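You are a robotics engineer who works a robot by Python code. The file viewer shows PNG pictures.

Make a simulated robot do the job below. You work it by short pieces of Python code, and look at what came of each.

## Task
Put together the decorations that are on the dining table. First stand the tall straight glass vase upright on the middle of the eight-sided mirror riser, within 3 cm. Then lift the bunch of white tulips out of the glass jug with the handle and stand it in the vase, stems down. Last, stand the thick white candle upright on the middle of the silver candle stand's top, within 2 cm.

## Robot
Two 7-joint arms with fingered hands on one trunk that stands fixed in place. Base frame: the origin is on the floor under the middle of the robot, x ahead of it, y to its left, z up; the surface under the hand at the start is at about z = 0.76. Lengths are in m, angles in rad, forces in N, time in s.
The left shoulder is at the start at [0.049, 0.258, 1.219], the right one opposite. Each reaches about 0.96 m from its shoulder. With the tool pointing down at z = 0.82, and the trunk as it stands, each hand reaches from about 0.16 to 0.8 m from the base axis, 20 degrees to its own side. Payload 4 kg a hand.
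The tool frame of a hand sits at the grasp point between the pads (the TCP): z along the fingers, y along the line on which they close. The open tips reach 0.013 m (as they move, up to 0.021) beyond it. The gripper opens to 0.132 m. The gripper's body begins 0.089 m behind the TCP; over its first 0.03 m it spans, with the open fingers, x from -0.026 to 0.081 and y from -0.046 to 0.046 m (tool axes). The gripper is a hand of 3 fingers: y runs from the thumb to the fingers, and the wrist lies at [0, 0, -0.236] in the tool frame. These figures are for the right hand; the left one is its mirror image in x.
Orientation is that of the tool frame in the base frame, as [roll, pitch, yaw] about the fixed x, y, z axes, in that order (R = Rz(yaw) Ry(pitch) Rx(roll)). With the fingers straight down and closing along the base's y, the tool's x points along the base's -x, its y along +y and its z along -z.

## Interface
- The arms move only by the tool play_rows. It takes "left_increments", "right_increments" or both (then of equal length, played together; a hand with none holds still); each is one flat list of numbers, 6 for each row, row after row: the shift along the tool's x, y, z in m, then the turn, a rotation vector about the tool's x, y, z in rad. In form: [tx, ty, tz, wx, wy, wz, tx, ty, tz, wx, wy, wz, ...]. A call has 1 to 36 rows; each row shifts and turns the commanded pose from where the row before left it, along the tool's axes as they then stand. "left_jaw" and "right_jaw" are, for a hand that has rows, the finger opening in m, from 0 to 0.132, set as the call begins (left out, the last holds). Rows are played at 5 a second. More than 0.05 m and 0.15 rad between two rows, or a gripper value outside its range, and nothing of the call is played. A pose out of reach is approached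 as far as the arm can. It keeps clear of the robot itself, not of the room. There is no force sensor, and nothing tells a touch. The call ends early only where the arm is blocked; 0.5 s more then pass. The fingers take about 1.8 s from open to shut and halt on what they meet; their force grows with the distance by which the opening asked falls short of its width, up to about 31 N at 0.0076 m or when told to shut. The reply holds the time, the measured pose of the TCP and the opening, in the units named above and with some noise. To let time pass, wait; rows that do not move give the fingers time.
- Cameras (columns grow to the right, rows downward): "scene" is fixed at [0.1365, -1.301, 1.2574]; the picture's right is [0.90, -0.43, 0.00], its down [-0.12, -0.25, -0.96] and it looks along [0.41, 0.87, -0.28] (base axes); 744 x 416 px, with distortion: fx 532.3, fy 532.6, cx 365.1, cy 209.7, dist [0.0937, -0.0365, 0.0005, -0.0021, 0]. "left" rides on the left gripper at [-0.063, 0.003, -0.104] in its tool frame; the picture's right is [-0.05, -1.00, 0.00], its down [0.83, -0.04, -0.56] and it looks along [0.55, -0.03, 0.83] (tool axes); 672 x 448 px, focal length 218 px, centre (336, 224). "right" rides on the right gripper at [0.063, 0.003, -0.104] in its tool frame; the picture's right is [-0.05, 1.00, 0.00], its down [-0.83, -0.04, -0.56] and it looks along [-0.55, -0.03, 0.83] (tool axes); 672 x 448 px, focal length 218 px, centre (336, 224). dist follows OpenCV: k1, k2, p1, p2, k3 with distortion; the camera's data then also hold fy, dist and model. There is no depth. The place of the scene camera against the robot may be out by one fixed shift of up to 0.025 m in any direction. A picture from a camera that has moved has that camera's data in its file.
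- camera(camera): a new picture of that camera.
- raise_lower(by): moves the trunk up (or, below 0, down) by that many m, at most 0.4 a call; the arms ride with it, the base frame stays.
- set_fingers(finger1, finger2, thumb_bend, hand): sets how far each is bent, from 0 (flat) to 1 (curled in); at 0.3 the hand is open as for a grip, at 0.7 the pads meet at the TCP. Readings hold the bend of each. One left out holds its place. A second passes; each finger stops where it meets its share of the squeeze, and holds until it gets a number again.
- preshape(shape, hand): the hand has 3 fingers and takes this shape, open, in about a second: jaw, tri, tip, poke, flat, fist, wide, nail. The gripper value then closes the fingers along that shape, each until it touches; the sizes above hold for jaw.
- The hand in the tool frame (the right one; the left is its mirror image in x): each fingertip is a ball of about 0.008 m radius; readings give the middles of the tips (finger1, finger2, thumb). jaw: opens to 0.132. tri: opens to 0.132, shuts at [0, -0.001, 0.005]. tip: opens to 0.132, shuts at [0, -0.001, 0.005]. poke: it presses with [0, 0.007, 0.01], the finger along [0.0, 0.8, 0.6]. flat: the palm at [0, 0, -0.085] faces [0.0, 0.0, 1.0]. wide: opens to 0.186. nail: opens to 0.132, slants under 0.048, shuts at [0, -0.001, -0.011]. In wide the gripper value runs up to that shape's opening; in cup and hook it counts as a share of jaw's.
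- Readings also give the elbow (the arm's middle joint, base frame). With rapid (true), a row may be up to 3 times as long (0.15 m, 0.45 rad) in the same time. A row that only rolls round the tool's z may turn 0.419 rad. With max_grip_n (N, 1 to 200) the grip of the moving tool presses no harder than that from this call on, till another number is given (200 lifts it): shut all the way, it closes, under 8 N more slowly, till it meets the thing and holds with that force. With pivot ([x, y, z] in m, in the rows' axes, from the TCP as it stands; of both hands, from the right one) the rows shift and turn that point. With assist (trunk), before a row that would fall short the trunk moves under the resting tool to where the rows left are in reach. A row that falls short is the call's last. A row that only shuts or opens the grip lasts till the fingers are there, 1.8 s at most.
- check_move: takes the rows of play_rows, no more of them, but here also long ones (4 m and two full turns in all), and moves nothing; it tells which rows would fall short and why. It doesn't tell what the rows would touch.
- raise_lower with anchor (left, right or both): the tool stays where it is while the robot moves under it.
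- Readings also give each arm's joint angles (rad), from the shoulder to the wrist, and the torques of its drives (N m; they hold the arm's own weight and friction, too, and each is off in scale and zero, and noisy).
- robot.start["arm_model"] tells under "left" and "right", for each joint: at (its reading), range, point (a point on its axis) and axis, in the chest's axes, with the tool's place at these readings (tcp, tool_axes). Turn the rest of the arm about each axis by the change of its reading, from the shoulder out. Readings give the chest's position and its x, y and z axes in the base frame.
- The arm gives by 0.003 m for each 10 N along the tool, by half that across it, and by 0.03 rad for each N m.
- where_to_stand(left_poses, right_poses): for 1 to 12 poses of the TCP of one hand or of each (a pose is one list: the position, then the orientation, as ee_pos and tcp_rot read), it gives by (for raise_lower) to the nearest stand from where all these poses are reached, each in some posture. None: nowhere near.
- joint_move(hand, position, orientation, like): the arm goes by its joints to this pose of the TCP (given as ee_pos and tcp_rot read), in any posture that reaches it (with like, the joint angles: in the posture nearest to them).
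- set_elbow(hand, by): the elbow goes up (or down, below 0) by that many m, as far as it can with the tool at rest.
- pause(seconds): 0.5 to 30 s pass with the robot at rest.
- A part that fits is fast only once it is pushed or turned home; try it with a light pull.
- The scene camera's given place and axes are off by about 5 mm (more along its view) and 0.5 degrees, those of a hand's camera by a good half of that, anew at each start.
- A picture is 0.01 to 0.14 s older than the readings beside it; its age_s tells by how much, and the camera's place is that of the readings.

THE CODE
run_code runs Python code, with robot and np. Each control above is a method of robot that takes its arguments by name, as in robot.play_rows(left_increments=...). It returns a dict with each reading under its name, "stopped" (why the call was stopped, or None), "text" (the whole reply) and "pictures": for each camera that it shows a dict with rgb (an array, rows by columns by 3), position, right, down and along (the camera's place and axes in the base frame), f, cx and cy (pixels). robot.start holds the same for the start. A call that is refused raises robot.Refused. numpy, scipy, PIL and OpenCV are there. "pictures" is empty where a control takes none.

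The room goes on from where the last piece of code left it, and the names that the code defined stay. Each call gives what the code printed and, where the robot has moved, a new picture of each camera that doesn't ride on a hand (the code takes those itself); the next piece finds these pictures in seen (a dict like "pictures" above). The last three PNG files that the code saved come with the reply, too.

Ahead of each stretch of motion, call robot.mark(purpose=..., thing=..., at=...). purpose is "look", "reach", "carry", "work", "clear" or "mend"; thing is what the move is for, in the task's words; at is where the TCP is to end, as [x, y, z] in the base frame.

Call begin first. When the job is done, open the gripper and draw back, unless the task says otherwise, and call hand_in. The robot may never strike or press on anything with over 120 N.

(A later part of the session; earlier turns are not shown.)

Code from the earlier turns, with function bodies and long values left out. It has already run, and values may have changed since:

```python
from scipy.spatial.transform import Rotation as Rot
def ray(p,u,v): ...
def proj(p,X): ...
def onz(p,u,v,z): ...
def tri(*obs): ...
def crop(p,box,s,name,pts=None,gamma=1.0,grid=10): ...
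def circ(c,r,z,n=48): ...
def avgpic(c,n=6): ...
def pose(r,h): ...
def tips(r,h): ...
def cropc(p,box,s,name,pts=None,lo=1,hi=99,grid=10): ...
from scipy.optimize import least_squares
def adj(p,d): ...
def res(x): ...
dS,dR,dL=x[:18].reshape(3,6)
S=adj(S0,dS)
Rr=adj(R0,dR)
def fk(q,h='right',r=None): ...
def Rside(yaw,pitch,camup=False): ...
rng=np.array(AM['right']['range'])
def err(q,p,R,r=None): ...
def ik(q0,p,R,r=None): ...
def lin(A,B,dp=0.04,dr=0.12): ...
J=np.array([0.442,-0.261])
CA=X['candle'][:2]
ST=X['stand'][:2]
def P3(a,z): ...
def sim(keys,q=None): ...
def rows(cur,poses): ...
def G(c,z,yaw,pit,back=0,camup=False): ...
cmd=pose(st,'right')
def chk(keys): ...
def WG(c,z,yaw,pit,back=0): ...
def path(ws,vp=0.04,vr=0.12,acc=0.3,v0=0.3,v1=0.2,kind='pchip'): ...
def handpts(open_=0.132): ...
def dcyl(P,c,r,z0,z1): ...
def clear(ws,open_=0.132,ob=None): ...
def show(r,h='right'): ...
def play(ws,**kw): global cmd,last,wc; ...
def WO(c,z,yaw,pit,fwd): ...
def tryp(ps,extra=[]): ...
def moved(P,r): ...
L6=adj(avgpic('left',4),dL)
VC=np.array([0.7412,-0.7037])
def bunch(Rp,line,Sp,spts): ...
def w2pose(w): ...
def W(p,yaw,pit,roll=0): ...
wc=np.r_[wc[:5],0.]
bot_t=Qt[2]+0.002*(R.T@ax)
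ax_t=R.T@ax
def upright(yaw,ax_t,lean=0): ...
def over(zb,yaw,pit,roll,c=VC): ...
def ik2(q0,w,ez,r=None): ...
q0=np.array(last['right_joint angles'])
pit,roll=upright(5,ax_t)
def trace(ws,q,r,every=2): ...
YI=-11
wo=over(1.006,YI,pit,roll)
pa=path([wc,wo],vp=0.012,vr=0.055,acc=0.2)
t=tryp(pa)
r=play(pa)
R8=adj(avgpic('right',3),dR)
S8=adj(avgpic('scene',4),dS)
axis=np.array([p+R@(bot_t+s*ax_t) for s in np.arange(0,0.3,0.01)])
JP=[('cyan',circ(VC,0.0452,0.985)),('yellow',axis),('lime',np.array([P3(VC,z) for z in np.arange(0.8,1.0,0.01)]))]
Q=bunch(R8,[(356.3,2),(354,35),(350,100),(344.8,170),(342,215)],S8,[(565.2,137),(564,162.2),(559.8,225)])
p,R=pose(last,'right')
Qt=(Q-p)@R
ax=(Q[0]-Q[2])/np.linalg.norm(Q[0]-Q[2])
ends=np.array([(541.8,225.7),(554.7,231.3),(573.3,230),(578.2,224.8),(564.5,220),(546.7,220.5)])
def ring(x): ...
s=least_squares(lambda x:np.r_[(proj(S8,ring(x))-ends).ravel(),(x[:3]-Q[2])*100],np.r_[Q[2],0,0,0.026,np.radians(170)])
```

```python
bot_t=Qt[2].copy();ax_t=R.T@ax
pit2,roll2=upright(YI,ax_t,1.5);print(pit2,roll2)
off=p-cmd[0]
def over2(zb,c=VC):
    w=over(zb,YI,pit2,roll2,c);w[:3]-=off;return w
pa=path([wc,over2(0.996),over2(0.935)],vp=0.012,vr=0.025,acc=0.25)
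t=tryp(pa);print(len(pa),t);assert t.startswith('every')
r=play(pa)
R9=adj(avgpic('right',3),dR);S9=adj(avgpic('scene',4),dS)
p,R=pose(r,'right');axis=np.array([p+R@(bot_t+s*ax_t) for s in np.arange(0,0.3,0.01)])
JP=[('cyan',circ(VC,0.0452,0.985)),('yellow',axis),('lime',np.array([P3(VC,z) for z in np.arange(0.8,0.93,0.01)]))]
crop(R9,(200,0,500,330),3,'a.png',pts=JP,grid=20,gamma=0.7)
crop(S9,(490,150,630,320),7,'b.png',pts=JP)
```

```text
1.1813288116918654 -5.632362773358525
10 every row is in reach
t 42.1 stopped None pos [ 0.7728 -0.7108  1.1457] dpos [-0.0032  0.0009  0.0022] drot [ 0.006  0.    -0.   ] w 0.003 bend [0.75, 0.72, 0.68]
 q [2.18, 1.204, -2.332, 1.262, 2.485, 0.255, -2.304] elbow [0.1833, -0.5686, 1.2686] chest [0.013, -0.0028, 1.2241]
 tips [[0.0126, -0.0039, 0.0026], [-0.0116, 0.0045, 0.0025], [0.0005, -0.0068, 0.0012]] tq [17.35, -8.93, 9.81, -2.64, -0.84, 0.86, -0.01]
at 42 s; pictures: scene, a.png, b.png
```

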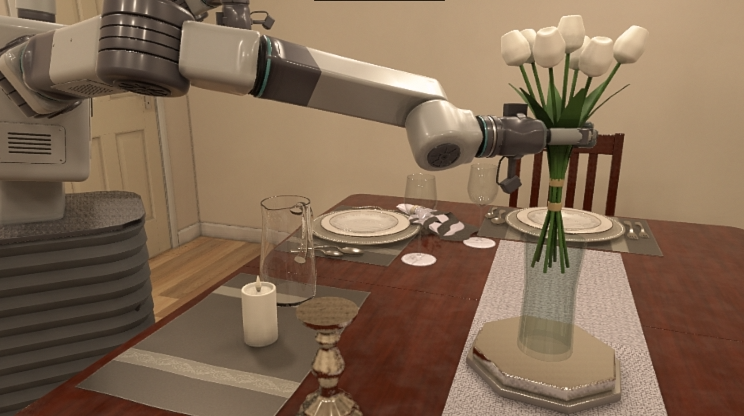

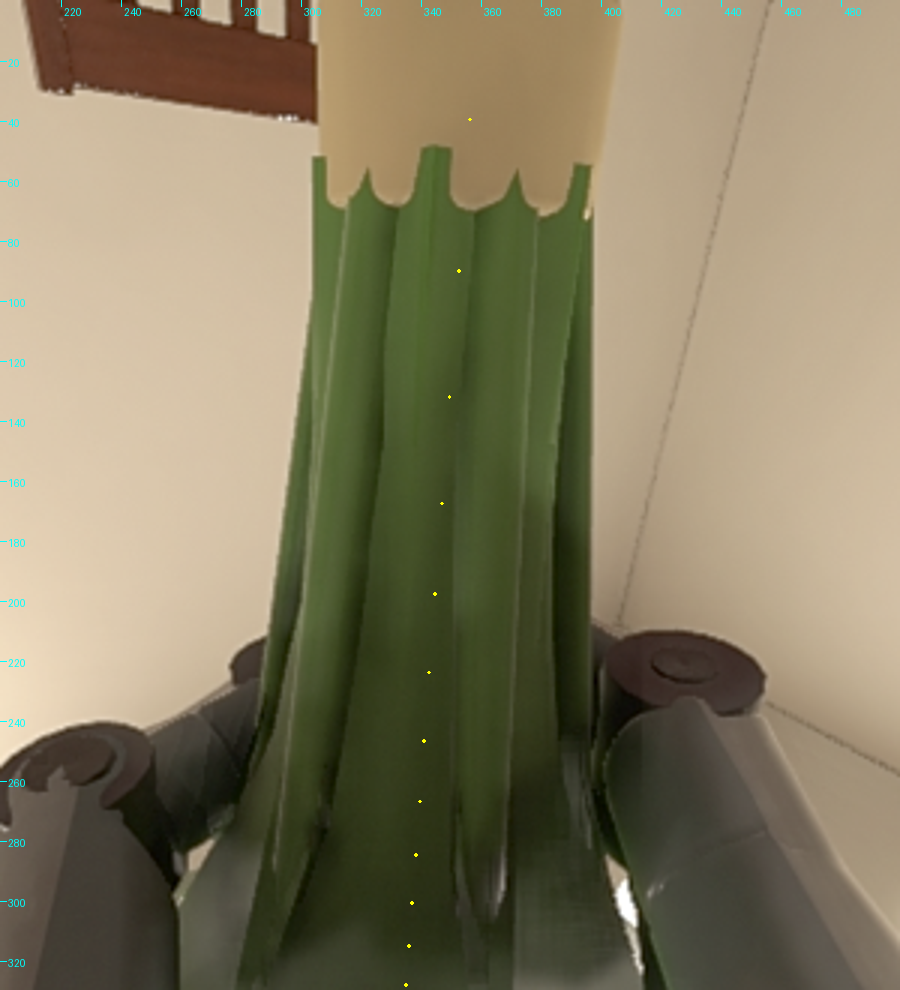

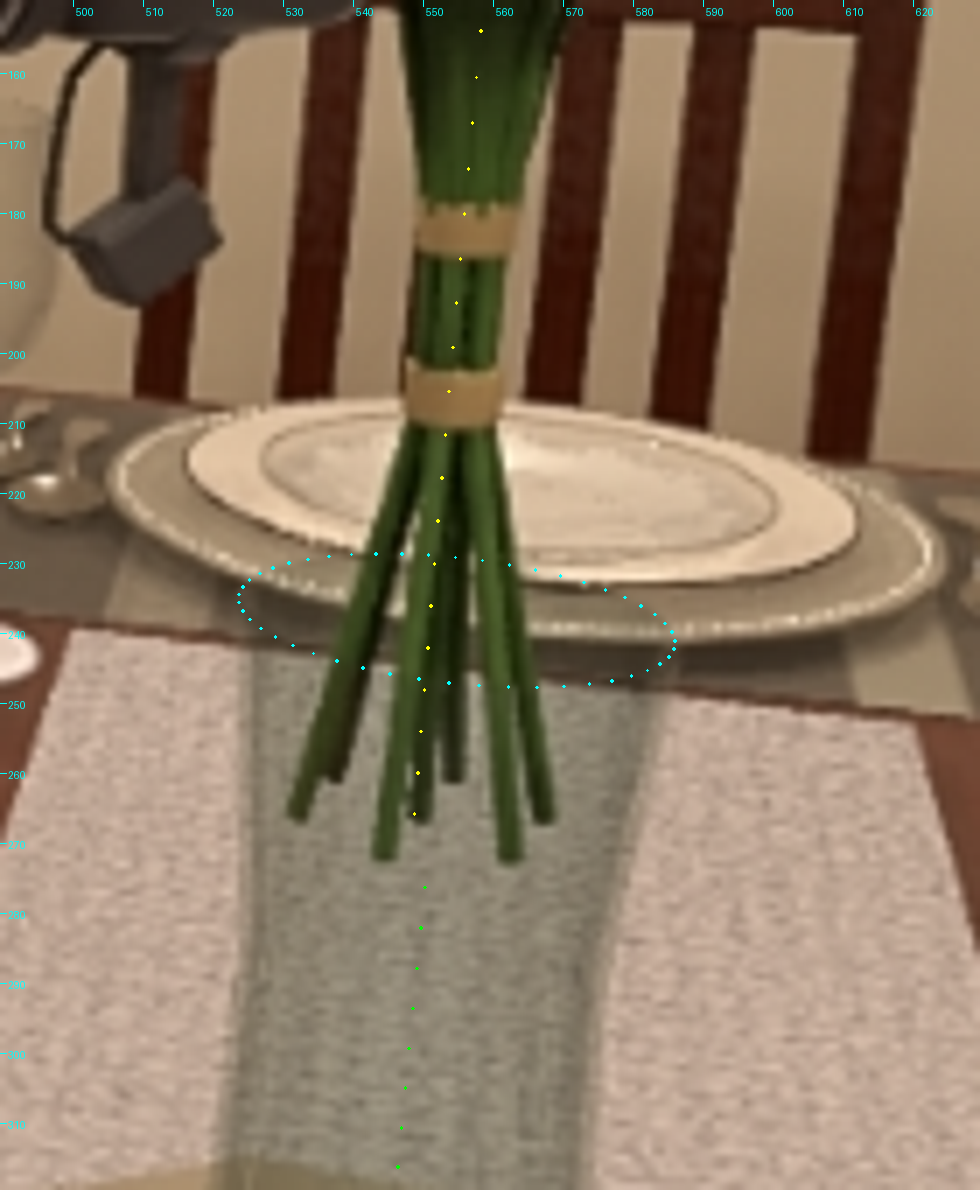

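```python
off=np.array([-0.0028,0.0005,0.0022])
pa=path([wc,over2(0.915),over2(0.807)],vp=0.014,vr=0.025,acc=0.15,v1=0.2)
t=tryp(pa);print(len(pa),t,pa[-1]);assert t.startswith('every')
r=play(pa)
R10=adj(avgpic('right',3),dR);S10=adj(avgpic('scene',4),dS)
p,R=pose(r,'right');axis=np.array([p+R@(bot_t+s*ax_t) for s in np.arange(0,0.3,0.01)])
JP=[('cyan',circ(VC,0.0452,0.985)),('yellow',axis),('cyan',circ(VC,0.042,0.794)),('red',circ(VC,0.038,0.806))]
crop(R10,(0,0,672,448),2,'a.png',grid=50,gamma=0.7)
crop(S10,(470,180,630,380),6,'b.png',pts=JP)
```

```text
14 every row is in reach [  0.77772084  -0.71306918   1.01343758 -11.           1.18132881
  -5.63236277]
t 45.4 stopped None pos [ 0.7752 -0.7108  1.0148] dpos [-0.0025  0.0023  0.0014] drot [ 0.005  0.003 -0.003] w 0.0034 bend [0.74, 0.73, 0.68]
 q [1.695, 1.133, -2.098, 1.136, 2.124, 0.466, -1.944] elbow [0.2143, -0.558, 1.2038] chest [0.0143, -0.0029, 1.223]
 tips [[0.0126, -0.0024, 0.003], [-0.0122, 0.0026, 0.0009], [0.0005, -0.0073, 0.0001]] tq [17.06, -0.72, 8.38, -3.41, -0.92, 0.87, 0.03]
at 45 s; pictures: scene, a.png, b.png
```

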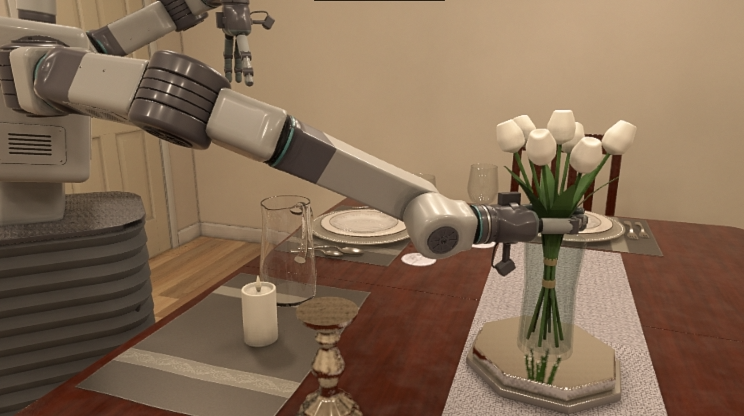

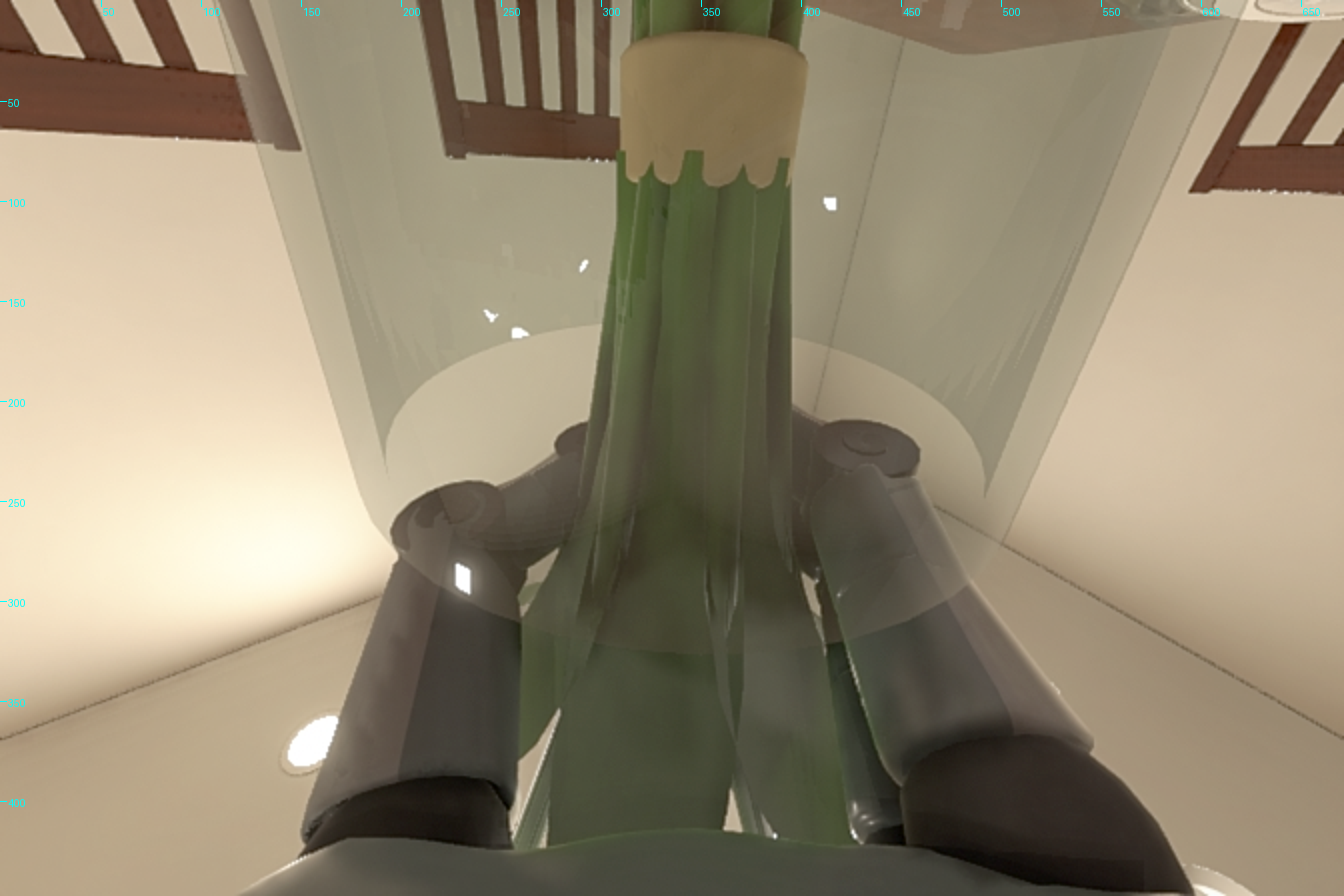

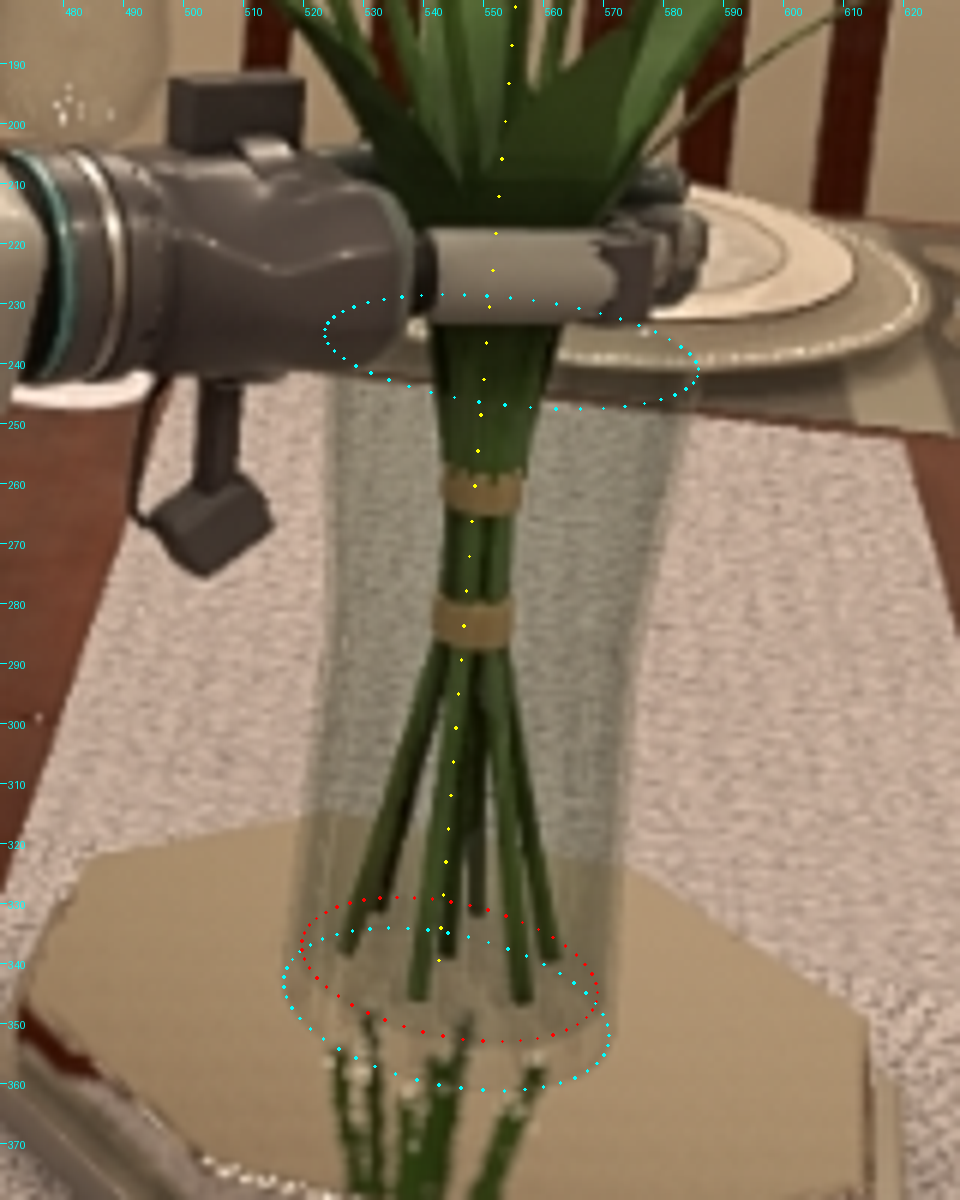

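```python
print('candle',tri((S,257.7,288.3),(Rr,340.4,96.3),(L6,498.3,164.5)))
def handpts(open_=0.132):
    h=open_/2;o=[]
    for z in np.linspace(-0.085,0.005,8):
        y=min(h+0.008,0.04+(z+0.085)/0.05*(h+0.008-0.04)) if h>0.032 else h+0.008+(0.045-h-0.008)*min(1,(0.005-z)/0.04)
        for x in(-0.014,0.014): o.append((x,y,z,0.011))
        o.append((0,-y,z,0.012))
    for x in np.linspace(-0.016,0.016,3):
        for y in np.linspace(-0.036,0.036,4):
            for z in(-0.096,-0.125): o.append((x,y,z,0.011))
    o+=[(0.068,0,-0.113,0.022),(0.045,0,-0.115,0.012),(0.06,0,-0.135,0.012),(-0.04,0,-0.125,0.018)]
    o+=[(0,0,-0.15,0.035),(0,0,-0.19,0.055),(0,0,-0.236,0.07)]
    return np.array(o)
OB=dict(jug=lambda P:dcyl(P,J,0.058,0.76,0.977),candle=lambda P:dcyl(P,CA,0.03,0.76,0.88),stand=lambda P:dcyl(P,ST,0.045,0.76,0.93),
 vase=lambda P:dcyl(P,VC,0.045,0.79,0.985),heads=lambda P:dcyl(P,VC,0.115,1.105,1.19),leaves=lambda P:np.minimum(dcyl(P,VC,0.09,1.08,1.11),dcyl(P,VC,0.055,1.05,1.11)))
def WT(c,z,yaw,pit,back=0):
    Rr_=Rside(yaw,pit);return W(P3(c,z)-(0.005+back)*Rr_[:,2],yaw,pit)
q0=np.array(last['right_joint angles'])
YC,PC,ZC=60,55,0.822
zt=w2pose(wc)[1][:,2]
b1=wc.copy();b1[:3]-=0.075*zt
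b2=W((0.635,-0.675,1.035),-2,9,-3)
wpre=WT(CA,ZC,YC,PC,0.10)
pa=path([wc,b1,b2,W((0.50,-0.60,1.055),20,27),W((0.365,-0.505,0.985),48,47),wpre],vp=0.035,vr=0.11,v0=0.2,acc=0.12)
print(len(pa),clear(pa));print(tryp(pa))
q=trace(pa,q0,last,3)
pb=path([wpre,WT(CA,ZC,YC,PC)],vp=0.025);print(clear(pb));q=trace(pb,q,last,3)
ws=WT(ST,ZC+0.168+0.02,25,PC)
pc=path([pb[-1],WT(CA+[0.002,-0.01],ZC+0.04,YC,PC),WT(CA+[0.015,-0.12],ZC+0.18,45,PC),WT(ST+[-0.003,0.03],ZC+0.21,28,PC),ws],vp=0.035)
print(clear(pc,0.06));q=trace(pc,q,last,3)
print(tryp(list(pa)+[pb[-1]]+list(pc[1::2])))
```

```text
candle (array([ 0.33878918, -0.41723587,  0.85803454]), [0.0011550149434422315, 0.0012247102661841146, 0.0015635334784260197])
23 {'jug': (0.152, 16), 'candle': (0.054, 21), 'stand': (0.036, 4), 'vase': (0.008, 0), 'heads': (0.031, 0), 'leaves': (0.007, 0)}
every row is in reach
   0 [ 1.68  1.13 -2.1   1.13  2.1   0.48 -1.92] [ 0.22 -0.55  1.2 ] [ 0.54 -0.67  1.02] 0.0
   3 [ 1.76  1.32 -2.12  1.38  2.18  0.5  -2.11] [ 0.16 -0.58  1.21] [ 0.49 -0.66  1.02] 0.0
   6 [ 1.86  1.64 -2.02  1.68  2.19  0.16 -2.27] [ 0.06 -0.6   1.21] [ 0.41 -0.67  1.07] 0.0
   9 [ 1.75  1.91 -1.74  1.9   2.15 -0.32 -2.27] [-0.03 -0.59  1.21] [ 0.33 -0.67  1.13] 0.0
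   12 [ 1.74  2.06 -1.62  2.03  2.19 -0.73 -2.35] [-0.08 -0.57  1.21] [ 0.29 -0.67  1.17] 0.0
   15 [ 1.7   2.14 -1.61  2.15  2.18 -0.96 -2.49] [-0.11 -0.56  1.22] [ 0.27 -0.64  1.17] 0.0
   18 [ 1.63  2.19 -1.66  2.27  2.09 -1.03 -2.63] [-0.12 -0.55  1.23] [ 0.25 -0.61  1.14] 0.0
   21 [ 1.57  2.19 -1.74  2.31  2.01 -0.99 -2.7 ] [-0.12 -0.55  1.23] [ 0.24 -0.59  1.11] 0.0
   22 [ 1.56  2.18 -1.75  2.32  2.   -0.98 -2.71] [-0.12 -0.55  1.23] [ 0.24 -0.59  1.1 ] 0.0
{'jug': (0.127, 5), 'candle': (0.021, 5), 'stand': (0.085, 5), 'vase': (0.361, 2), 'heads': (0.324, 3), 'leaves': (0.345, 4)}
   0 [ 1.56  2.16 -1.78  2.32  1.98 -0.95 -2.7 ] [-0.11 -0.56  1.23] [ 0.24 -0.58  1.09] 0.0
   3 [ 1.51  2.02 -1.91  2.31  1.85 -0.76 -2.63] [-0.07 -0.58  1.23] [ 0.26 -0.55  1.04] 0.0
   5 [ 1.49  1.96 -1.95  2.3   1.81 -0.68 -2.59] [-0.05 -0.58  1.23] [ 0.27 -0.54  1.02] 0.0
{'jug': (0.116, 0), 'candle': (-0.009, 1), 'stand': (0.061, 12), 'vase': (0.301, 12), 'heads': (0.242, 10), 'leaves': (0.261, 10)}
   0 [ 1.5   1.99 -1.92  2.31  1.82 -0.72 -2.59] [-0.06 -0.58  1.23] [ 0.27 -0.54  1.03] 0.0
   3 [ 1.58  2.11 -1.71  2.32  1.96 -0.97 -2.56] [-0.1  -0.57  1.23] [ 0.27 -0.57  1.12] 0.0
   6 [ 1.63  2.18 -1.53  2.23  2.05 -1.13 -2.45] [-0.12 -0.55  1.23] [ 0.26 -0.63  1.19] 0.0
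   9 [ 1.63  2.17 -1.45  2.04  2.03 -1.15 -2.32] [-0.11 -0.56  1.23] [ 0.24 -0.69  1.23] 0.0
   12 [ 1.62  2.12 -1.5   1.89  2.01 -1.1  -2.33] [-0.1  -0.56  1.23] [ 0.24 -0.74  1.21] 0.0
every row is in reach
at 45 s; pictures: scene
```

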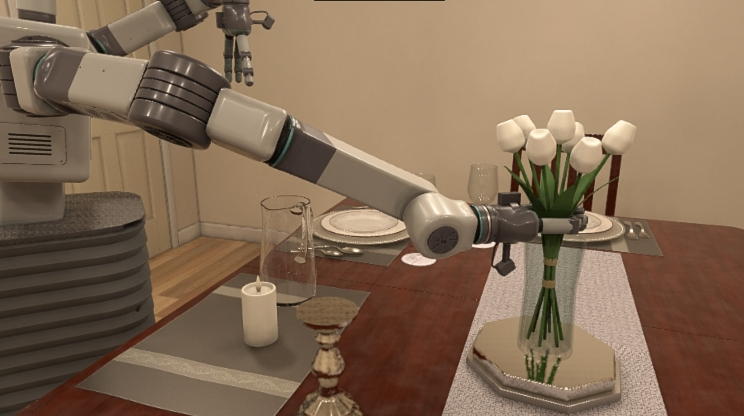

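```python
robot.mark(purpose='clear',thing='bunch of white tulips',at=[float(v) for v in b2[:3]])
r=play([wc],right_jaw=0.132)
R11=adj(avgpic('right',2),dR);S11=adj(avgpic('scene',3),dS)
crop(R11,(0,0,672,448),2,'a.png',grid=50,gamma=0.7)
crop(S11,(460,90,660,380),4,'b.png',pts=JP)
```

```text
t 47.2 stopped None pos [ 0.7753 -0.7107  1.0147] dpos [-0.0024  0.0024  0.0013] drot [0.007 0.002 0.001] w 0.1309 bend [0.3, 0.3, 0.31]
 q [1.696, 1.133, -2.098, 1.138, 2.124, 0.466, -1.946] elbow [0.2143, -0.558, 1.2038] chest [0.0144, -0.003, 1.223]
 tips [[0.0118, 0.0735, 0.0053], [-0.0118, 0.0736, 0.0059], [0.0008, -0.0754, 0.0047]] tq [17.29, -0.46, 8.23, -3.0, -0.8, 0.78, 0.0]
at 47 s; pictures: scene, a.png, b.png
```

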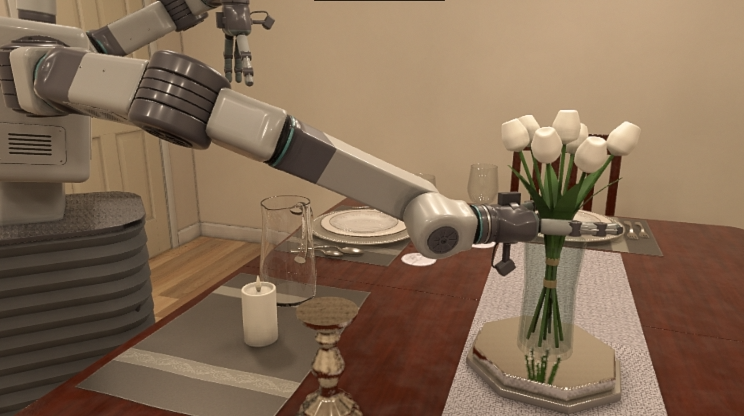

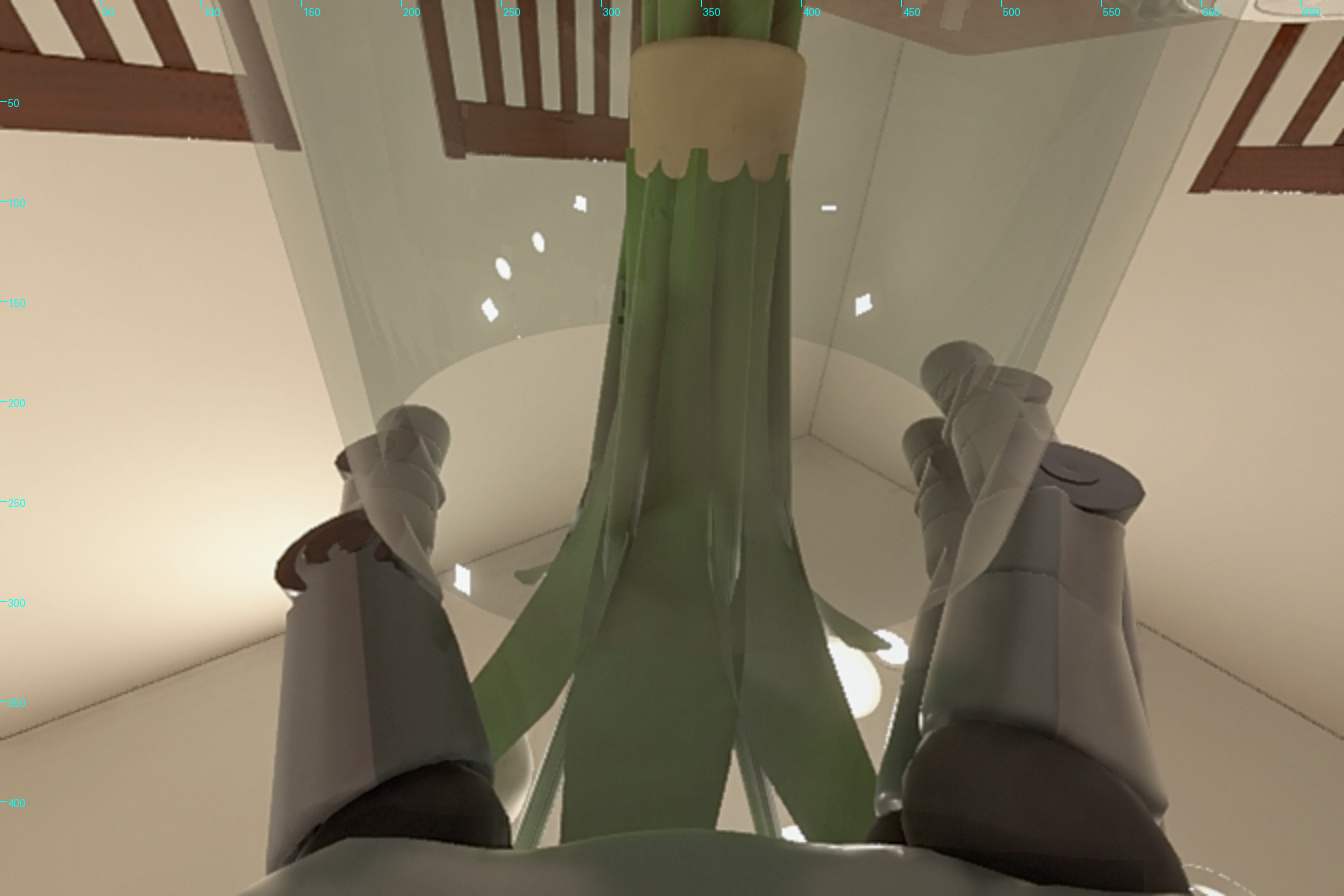

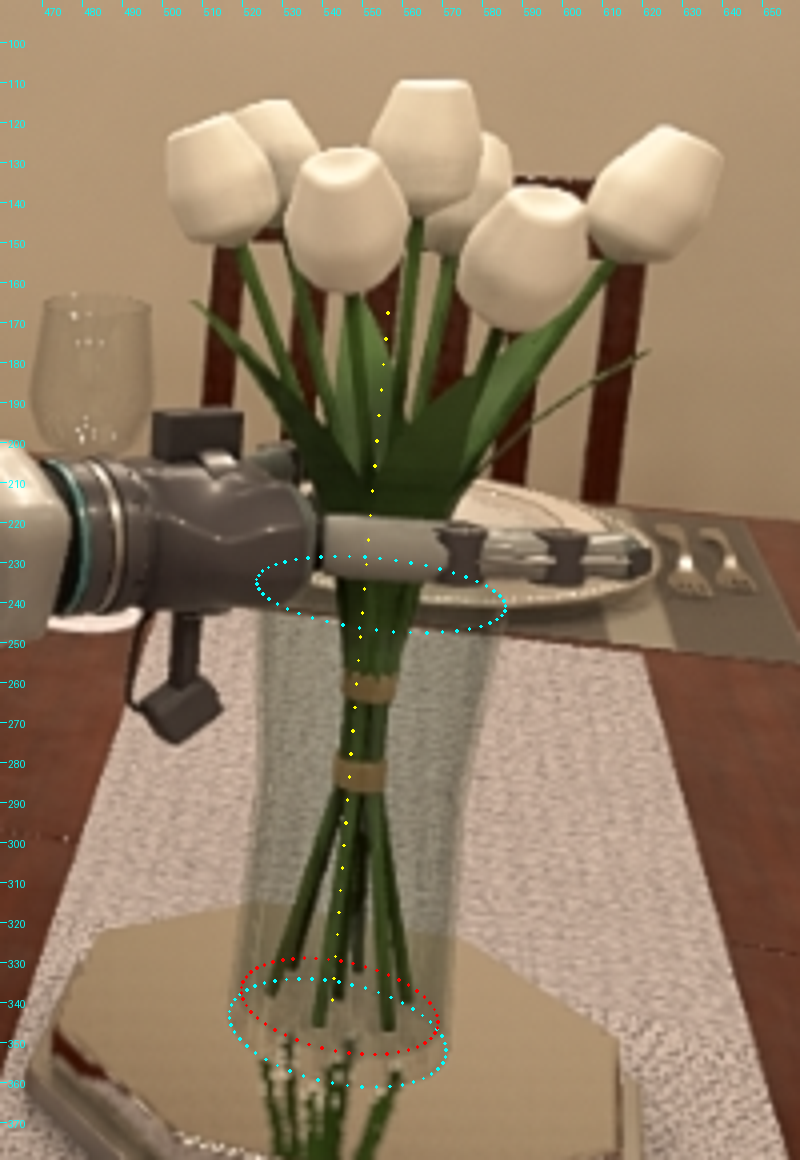

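```python
CA=np.array([0.3385,-0.418])
wpre=WT(CA,ZC,YC,PC,0.10)
pa=path([wc,b1,b2,W((0.50,-0.60,1.055),20,27),W((0.365,-0.505,0.985),48,47),wpre],vp=0.035,vr=0.11,v0=0.2,acc=0.12)
t=tryp(pa);assert t.startswith('every'),t
robot.mark(purpose='reach',thing='thick white candle',at=[float(v) for v in WT(CA,ZC,YC,PC)[:3]])
r=play(pa)
R12=adj(avgpic('right',3),dR);S12=adj(avgpic('scene',3),dS)
CP=[('cyan',circ(CA,0.030,0.8595)),('cyan',circ(CA,0.030,0.761)),('red',circ(ST,0.043,0.929))]
crop(R12,(0,0,672,448),2,'a.png',grid=50,pts=CP)
crop(R12,(260,50,410,250),6,'b.png',grid=10,pts=CP)
```

```text
t 52.9 stopped None pos [ 0.3058 -0.4708  0.9095] dpos [-0.0026 -0.0006  0.0015] drot [0.    0.    0.004] w 0.1316 bend [0.3, 0.3, 0.3]
 q [1.361, 2.178, -1.604, 2.328, 2.098, -0.901, -2.765] elbow [-0.1096, -0.5552, 1.2675] chest [0.012, -0.002, 1.2207]
 tips [[0.0118, 0.0735, 0.0053], [-0.0118, 0.0736, 0.0059], [0.0001, -0.0757, 0.0047]] tq [-0.65, 4.12, 8.08, -0.05, -0.32, 0.18, 0.0]
at 53 s; pictures: scene, a.png, b.png
```

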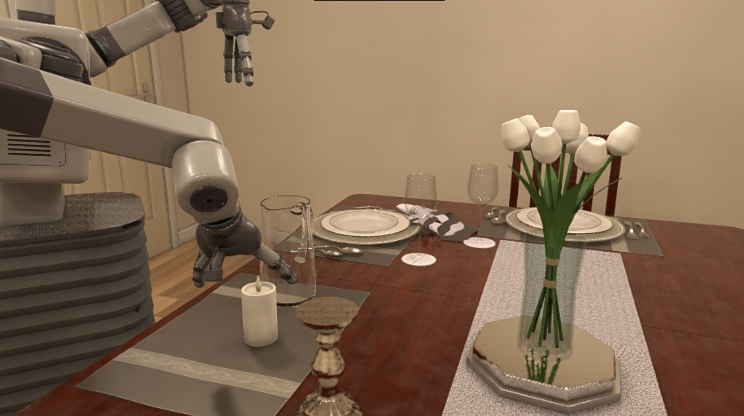

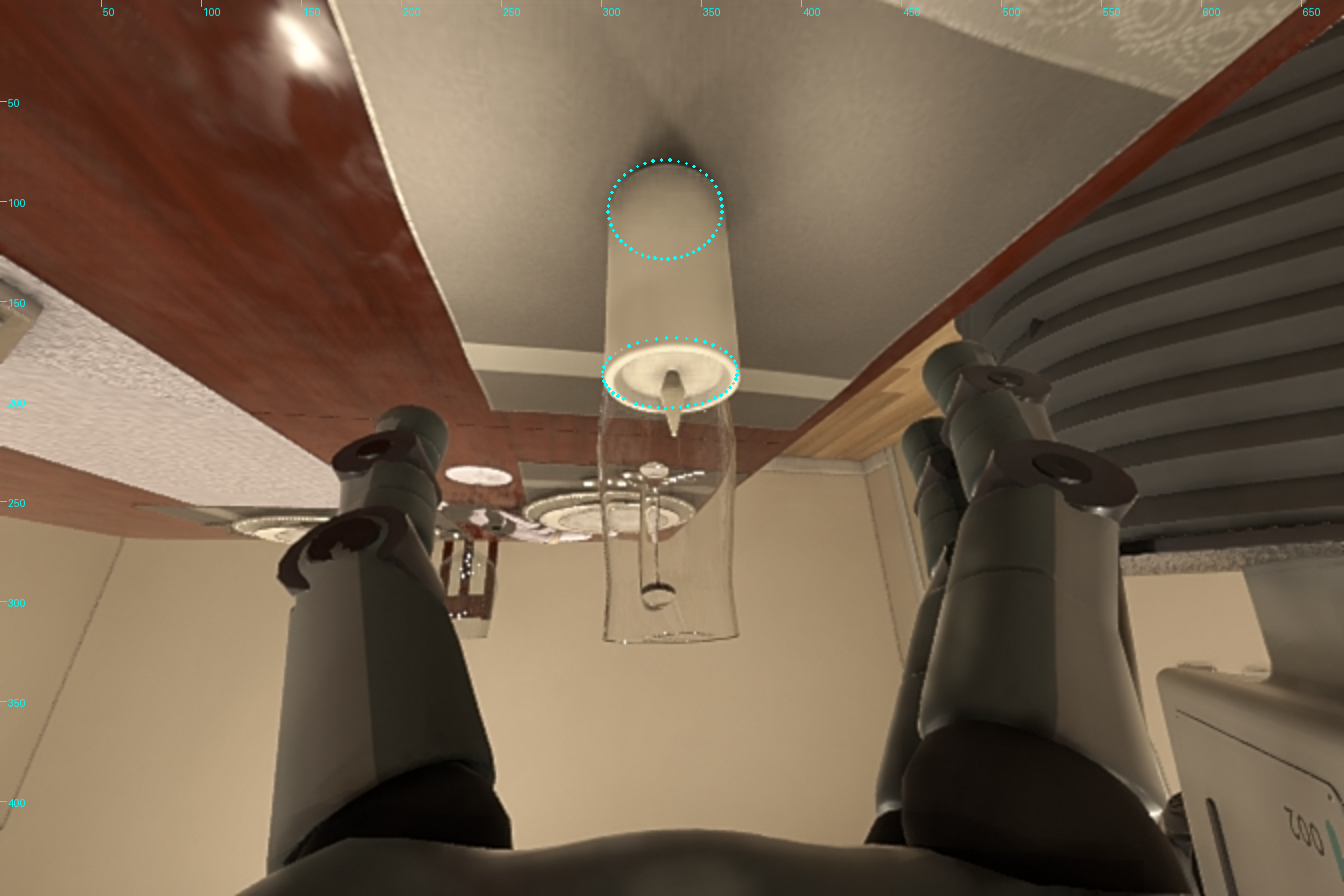

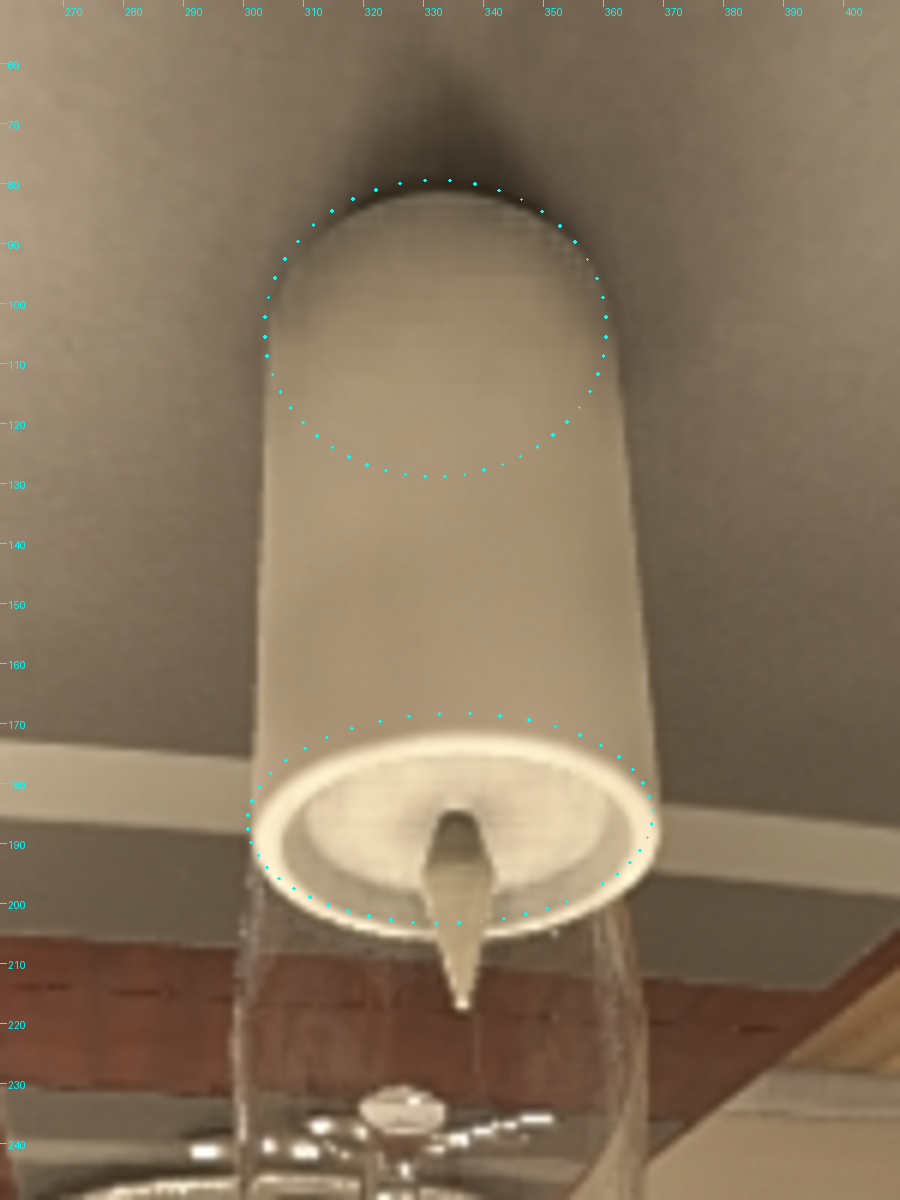

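```python
CA=np.array([0.3387,-0.4162]);ZC=0.825
off=np.array([-0.0026,-0.0004,0.0016])
wg=WT(CA,ZC,YC,PC);wg[:3]-=off
pb=path([wc,wg],vp=0.022,v1=0.15)
r=play(pb)
r=play([wc],right_jaw=0.0,max_grip_n=16)
R13=adj(avgpic('right',3),dR);S13=adj(avgpic('scene',3),dS)
CP=[('cyan',circ(CA,0.030,0.861)),('cyan',circ(CA,0.030,0.761)),('red',circ(ST,0.043,0.929))]
crop(R13,(0,0,672,448),2,'a.png',grid=50,pts=CP)
crop(S13,(190,220,380,416),5,'b.png',grid=10,pts=CP)
```

```text
t 54.8 stopped None pos [ 0.3374 -0.4185  0.8294] dpos [-0.0025 -0.0002  0.0019] drot [0.    0.    0.004] w 0.1316 bend [0.3, 0.3, 0.3]
 q [1.244, 1.944, -1.733, 2.32, 1.878, -0.609, -2.608] elbow [-0.0354, -0.5864, 1.2509] chest [0.0124, -0.0019, 1.2207]
 tips [[0.0118, 0.0735, 0.0053], [-0.0118, 0.0736, 0.0059], [0.0001, -0.0757, 0.0047]] tq [2.01, 5.78, 7.57, 1.28, -0.23, 0.28, -0.03]
t 58.8 stopped None pos [ 0.3375 -0.4185  0.8292] dpos [-0.0024 -0.0002  0.0017] drot [0.    0.    0.004] w 0.0527 bend [0.55, 0.56, 0.52]
 q [1.244, 1.944, -1.733, 2.318, 1.878, -0.607, -2.606] elbow [-0.0354, -0.5864, 1.2509] chest [0.0124, -0.002, 1.2207]
 tips [[0.0115, 0.0332, 0.0043], [-0.0118, 0.0307, 0.0046], [-0.0008, -0.0381, 0.0032]] tq [2.28, 6.32, 7.81, 1.58, -0.32, 0.22, 0.03]
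at 59 s; pictures: scene, a.png, b.png
```

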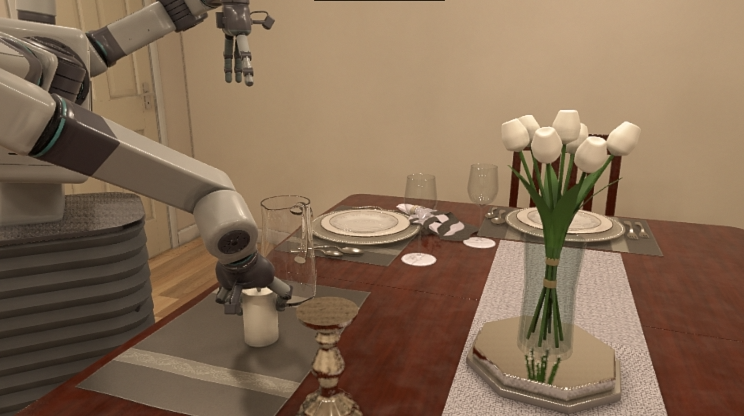

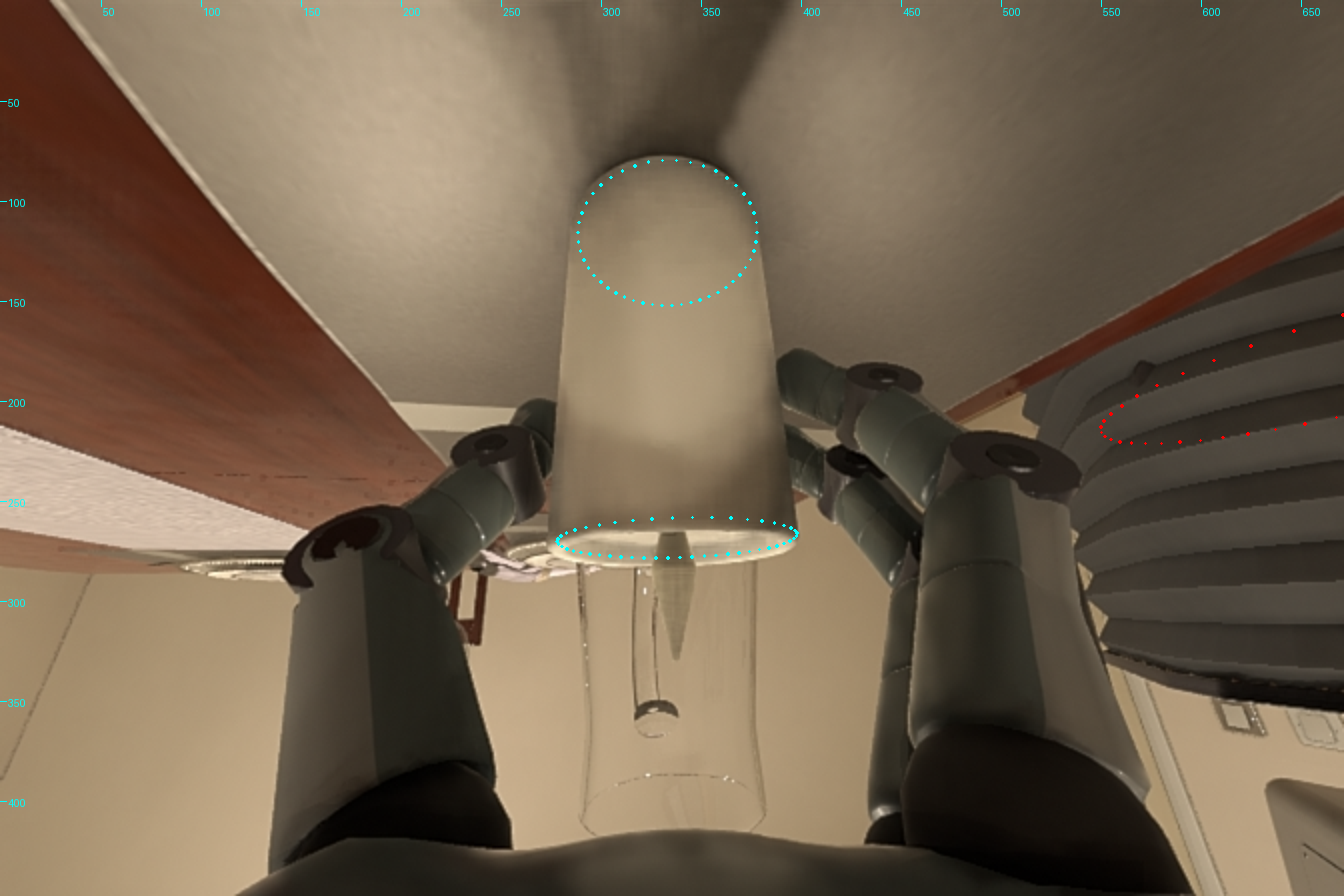

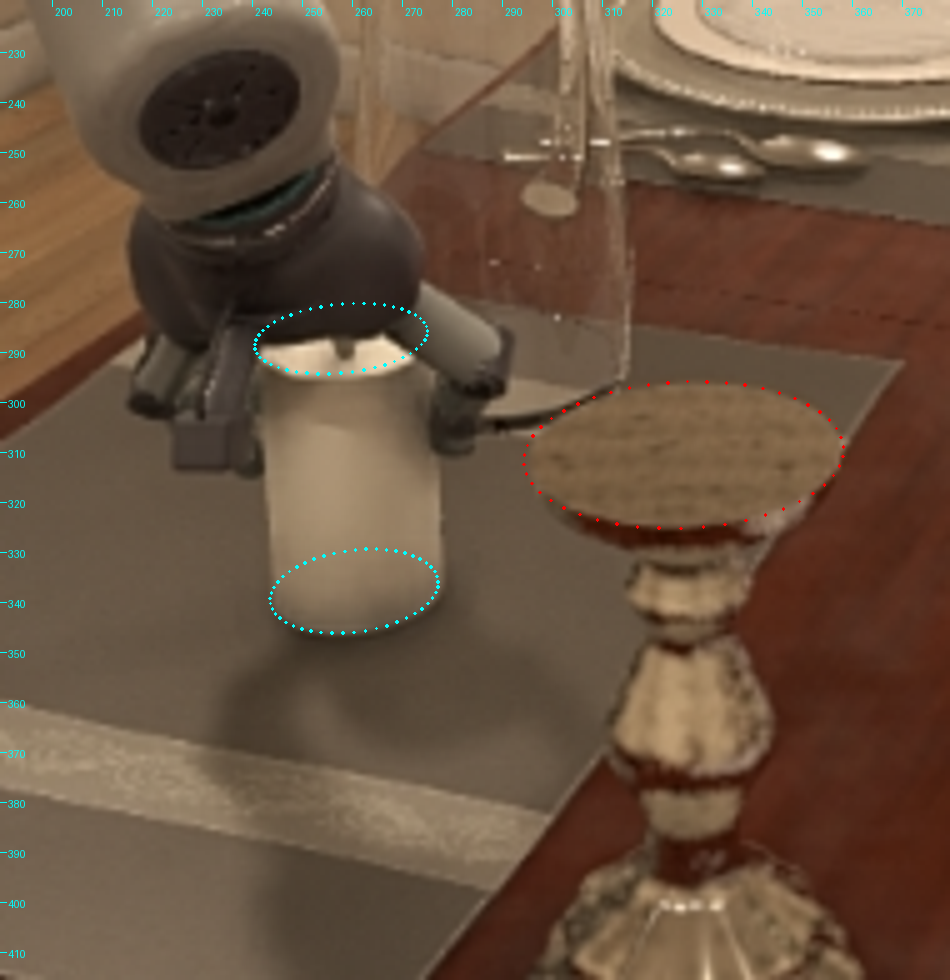

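```python
p,R=pose(last,'right')
cb_t=R.T@(np.array([0.3392,-0.4182,0.761])-p);cax_t=R.T@np.array([0,0,1.])
def cw(c,zb,yaw,pit=PC,roll=0):
    Rr_=w2pose([0,0,0,yaw,pit,roll])[1];return W(P3(c,zb)-Rr_@cb_t-off,yaw,pit,roll)
YS=32
pc=path([wc,cw(CA+[0.001,-0.008],0.80,YC),cw(CA+[0.013,-0.11],0.935,48),cw(ST+[-0.004,0.04],0.972,35),cw(ST,0.954,YS)],vp=0.028,vr=0.08,acc=0.15,v0=0.2)
Bp=np.array([w2pose(w)[0]+w2pose(w)[1]@cb_t+off for w in pc]);print(Bp.round(3))
t=tryp(pc);assert t.startswith('every'),t
robot.mark(purpose='carry',thing='thick white candle',at=[float(v) for v in cw(ST,0.929,YS)[:3]])
r=play(pc)
R14=adj(avgpic('right',3),dR);S14=adj(avgpic('scene',4),dS)
p,R=pose(r,'right');cb=p+R@cb_t;print(cb)
CP=[('cyan',circ(cb,0.030,cb[2]+0.1)),('cyan',circ(cb,0.030,cb[2])),('red',circ(ST,0.043,0.929))]
crop(R14,(220,20,460,340),4,'a.png',grid=20,pts=CP)
crop(S14,(250,180,400,350),6,'b.png',grid=10,pts=CP)
```

```text
[[ 0.339 -0.419  0.768]
 [ 0.339 -0.42   0.78 ]
 [ 0.34  -0.423  0.795]
 [ 0.34  -0.428  0.814]
 [ 0.341 -0.438  0.836]
 [ 0.343 -0.451  0.86 ]
 [ 0.345 -0.468  0.882]
 [ 0.347 -0.486  0.903]
 [ 0.349 -0.506  0.921]
 [ 0.352 -0.529  0.937]
 [ 0.355 -0.554  0.949]
 [ 0.358 -0.579  0.96 ]
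 [ 0.361 -0.605  0.968]
 [ 0.363 -0.628  0.972]
 [ 0.365 -0.648  0.971]
 [ 0.367 -0.662  0.964]
 [ 0.368 -0.672  0.958]
 [ 0.368 -0.678  0.954]]
t 62.9 stopped None pos [ 0.368  -0.6777  1.0222] dpos [-0.0012 -0.0002  0.0016] drot [-0.003  0.    -0.001] w 0.0528 bend [0.55, 0.57, 0.52]
 q [1.452, 2.087, -1.377, 1.831, 2.15, -1.124, -2.496] elbow [-0.0873, -0.5704, 1.2591] chest [0.0112, -0.0036, 1.2239]
 tips [[0.0115, 0.0332, 0.0043], [-0.0121, 0.03, 0.0053], [-0.0002, -0.0383, 0.0041]] tq [1.28, 4.62, 11.28, -1.45, -0.23, 0.28, -0.05]
[ 0.36961759 -0.6784649   0.95400163]
at 63 s; pictures: scene, a.png, b.png
```

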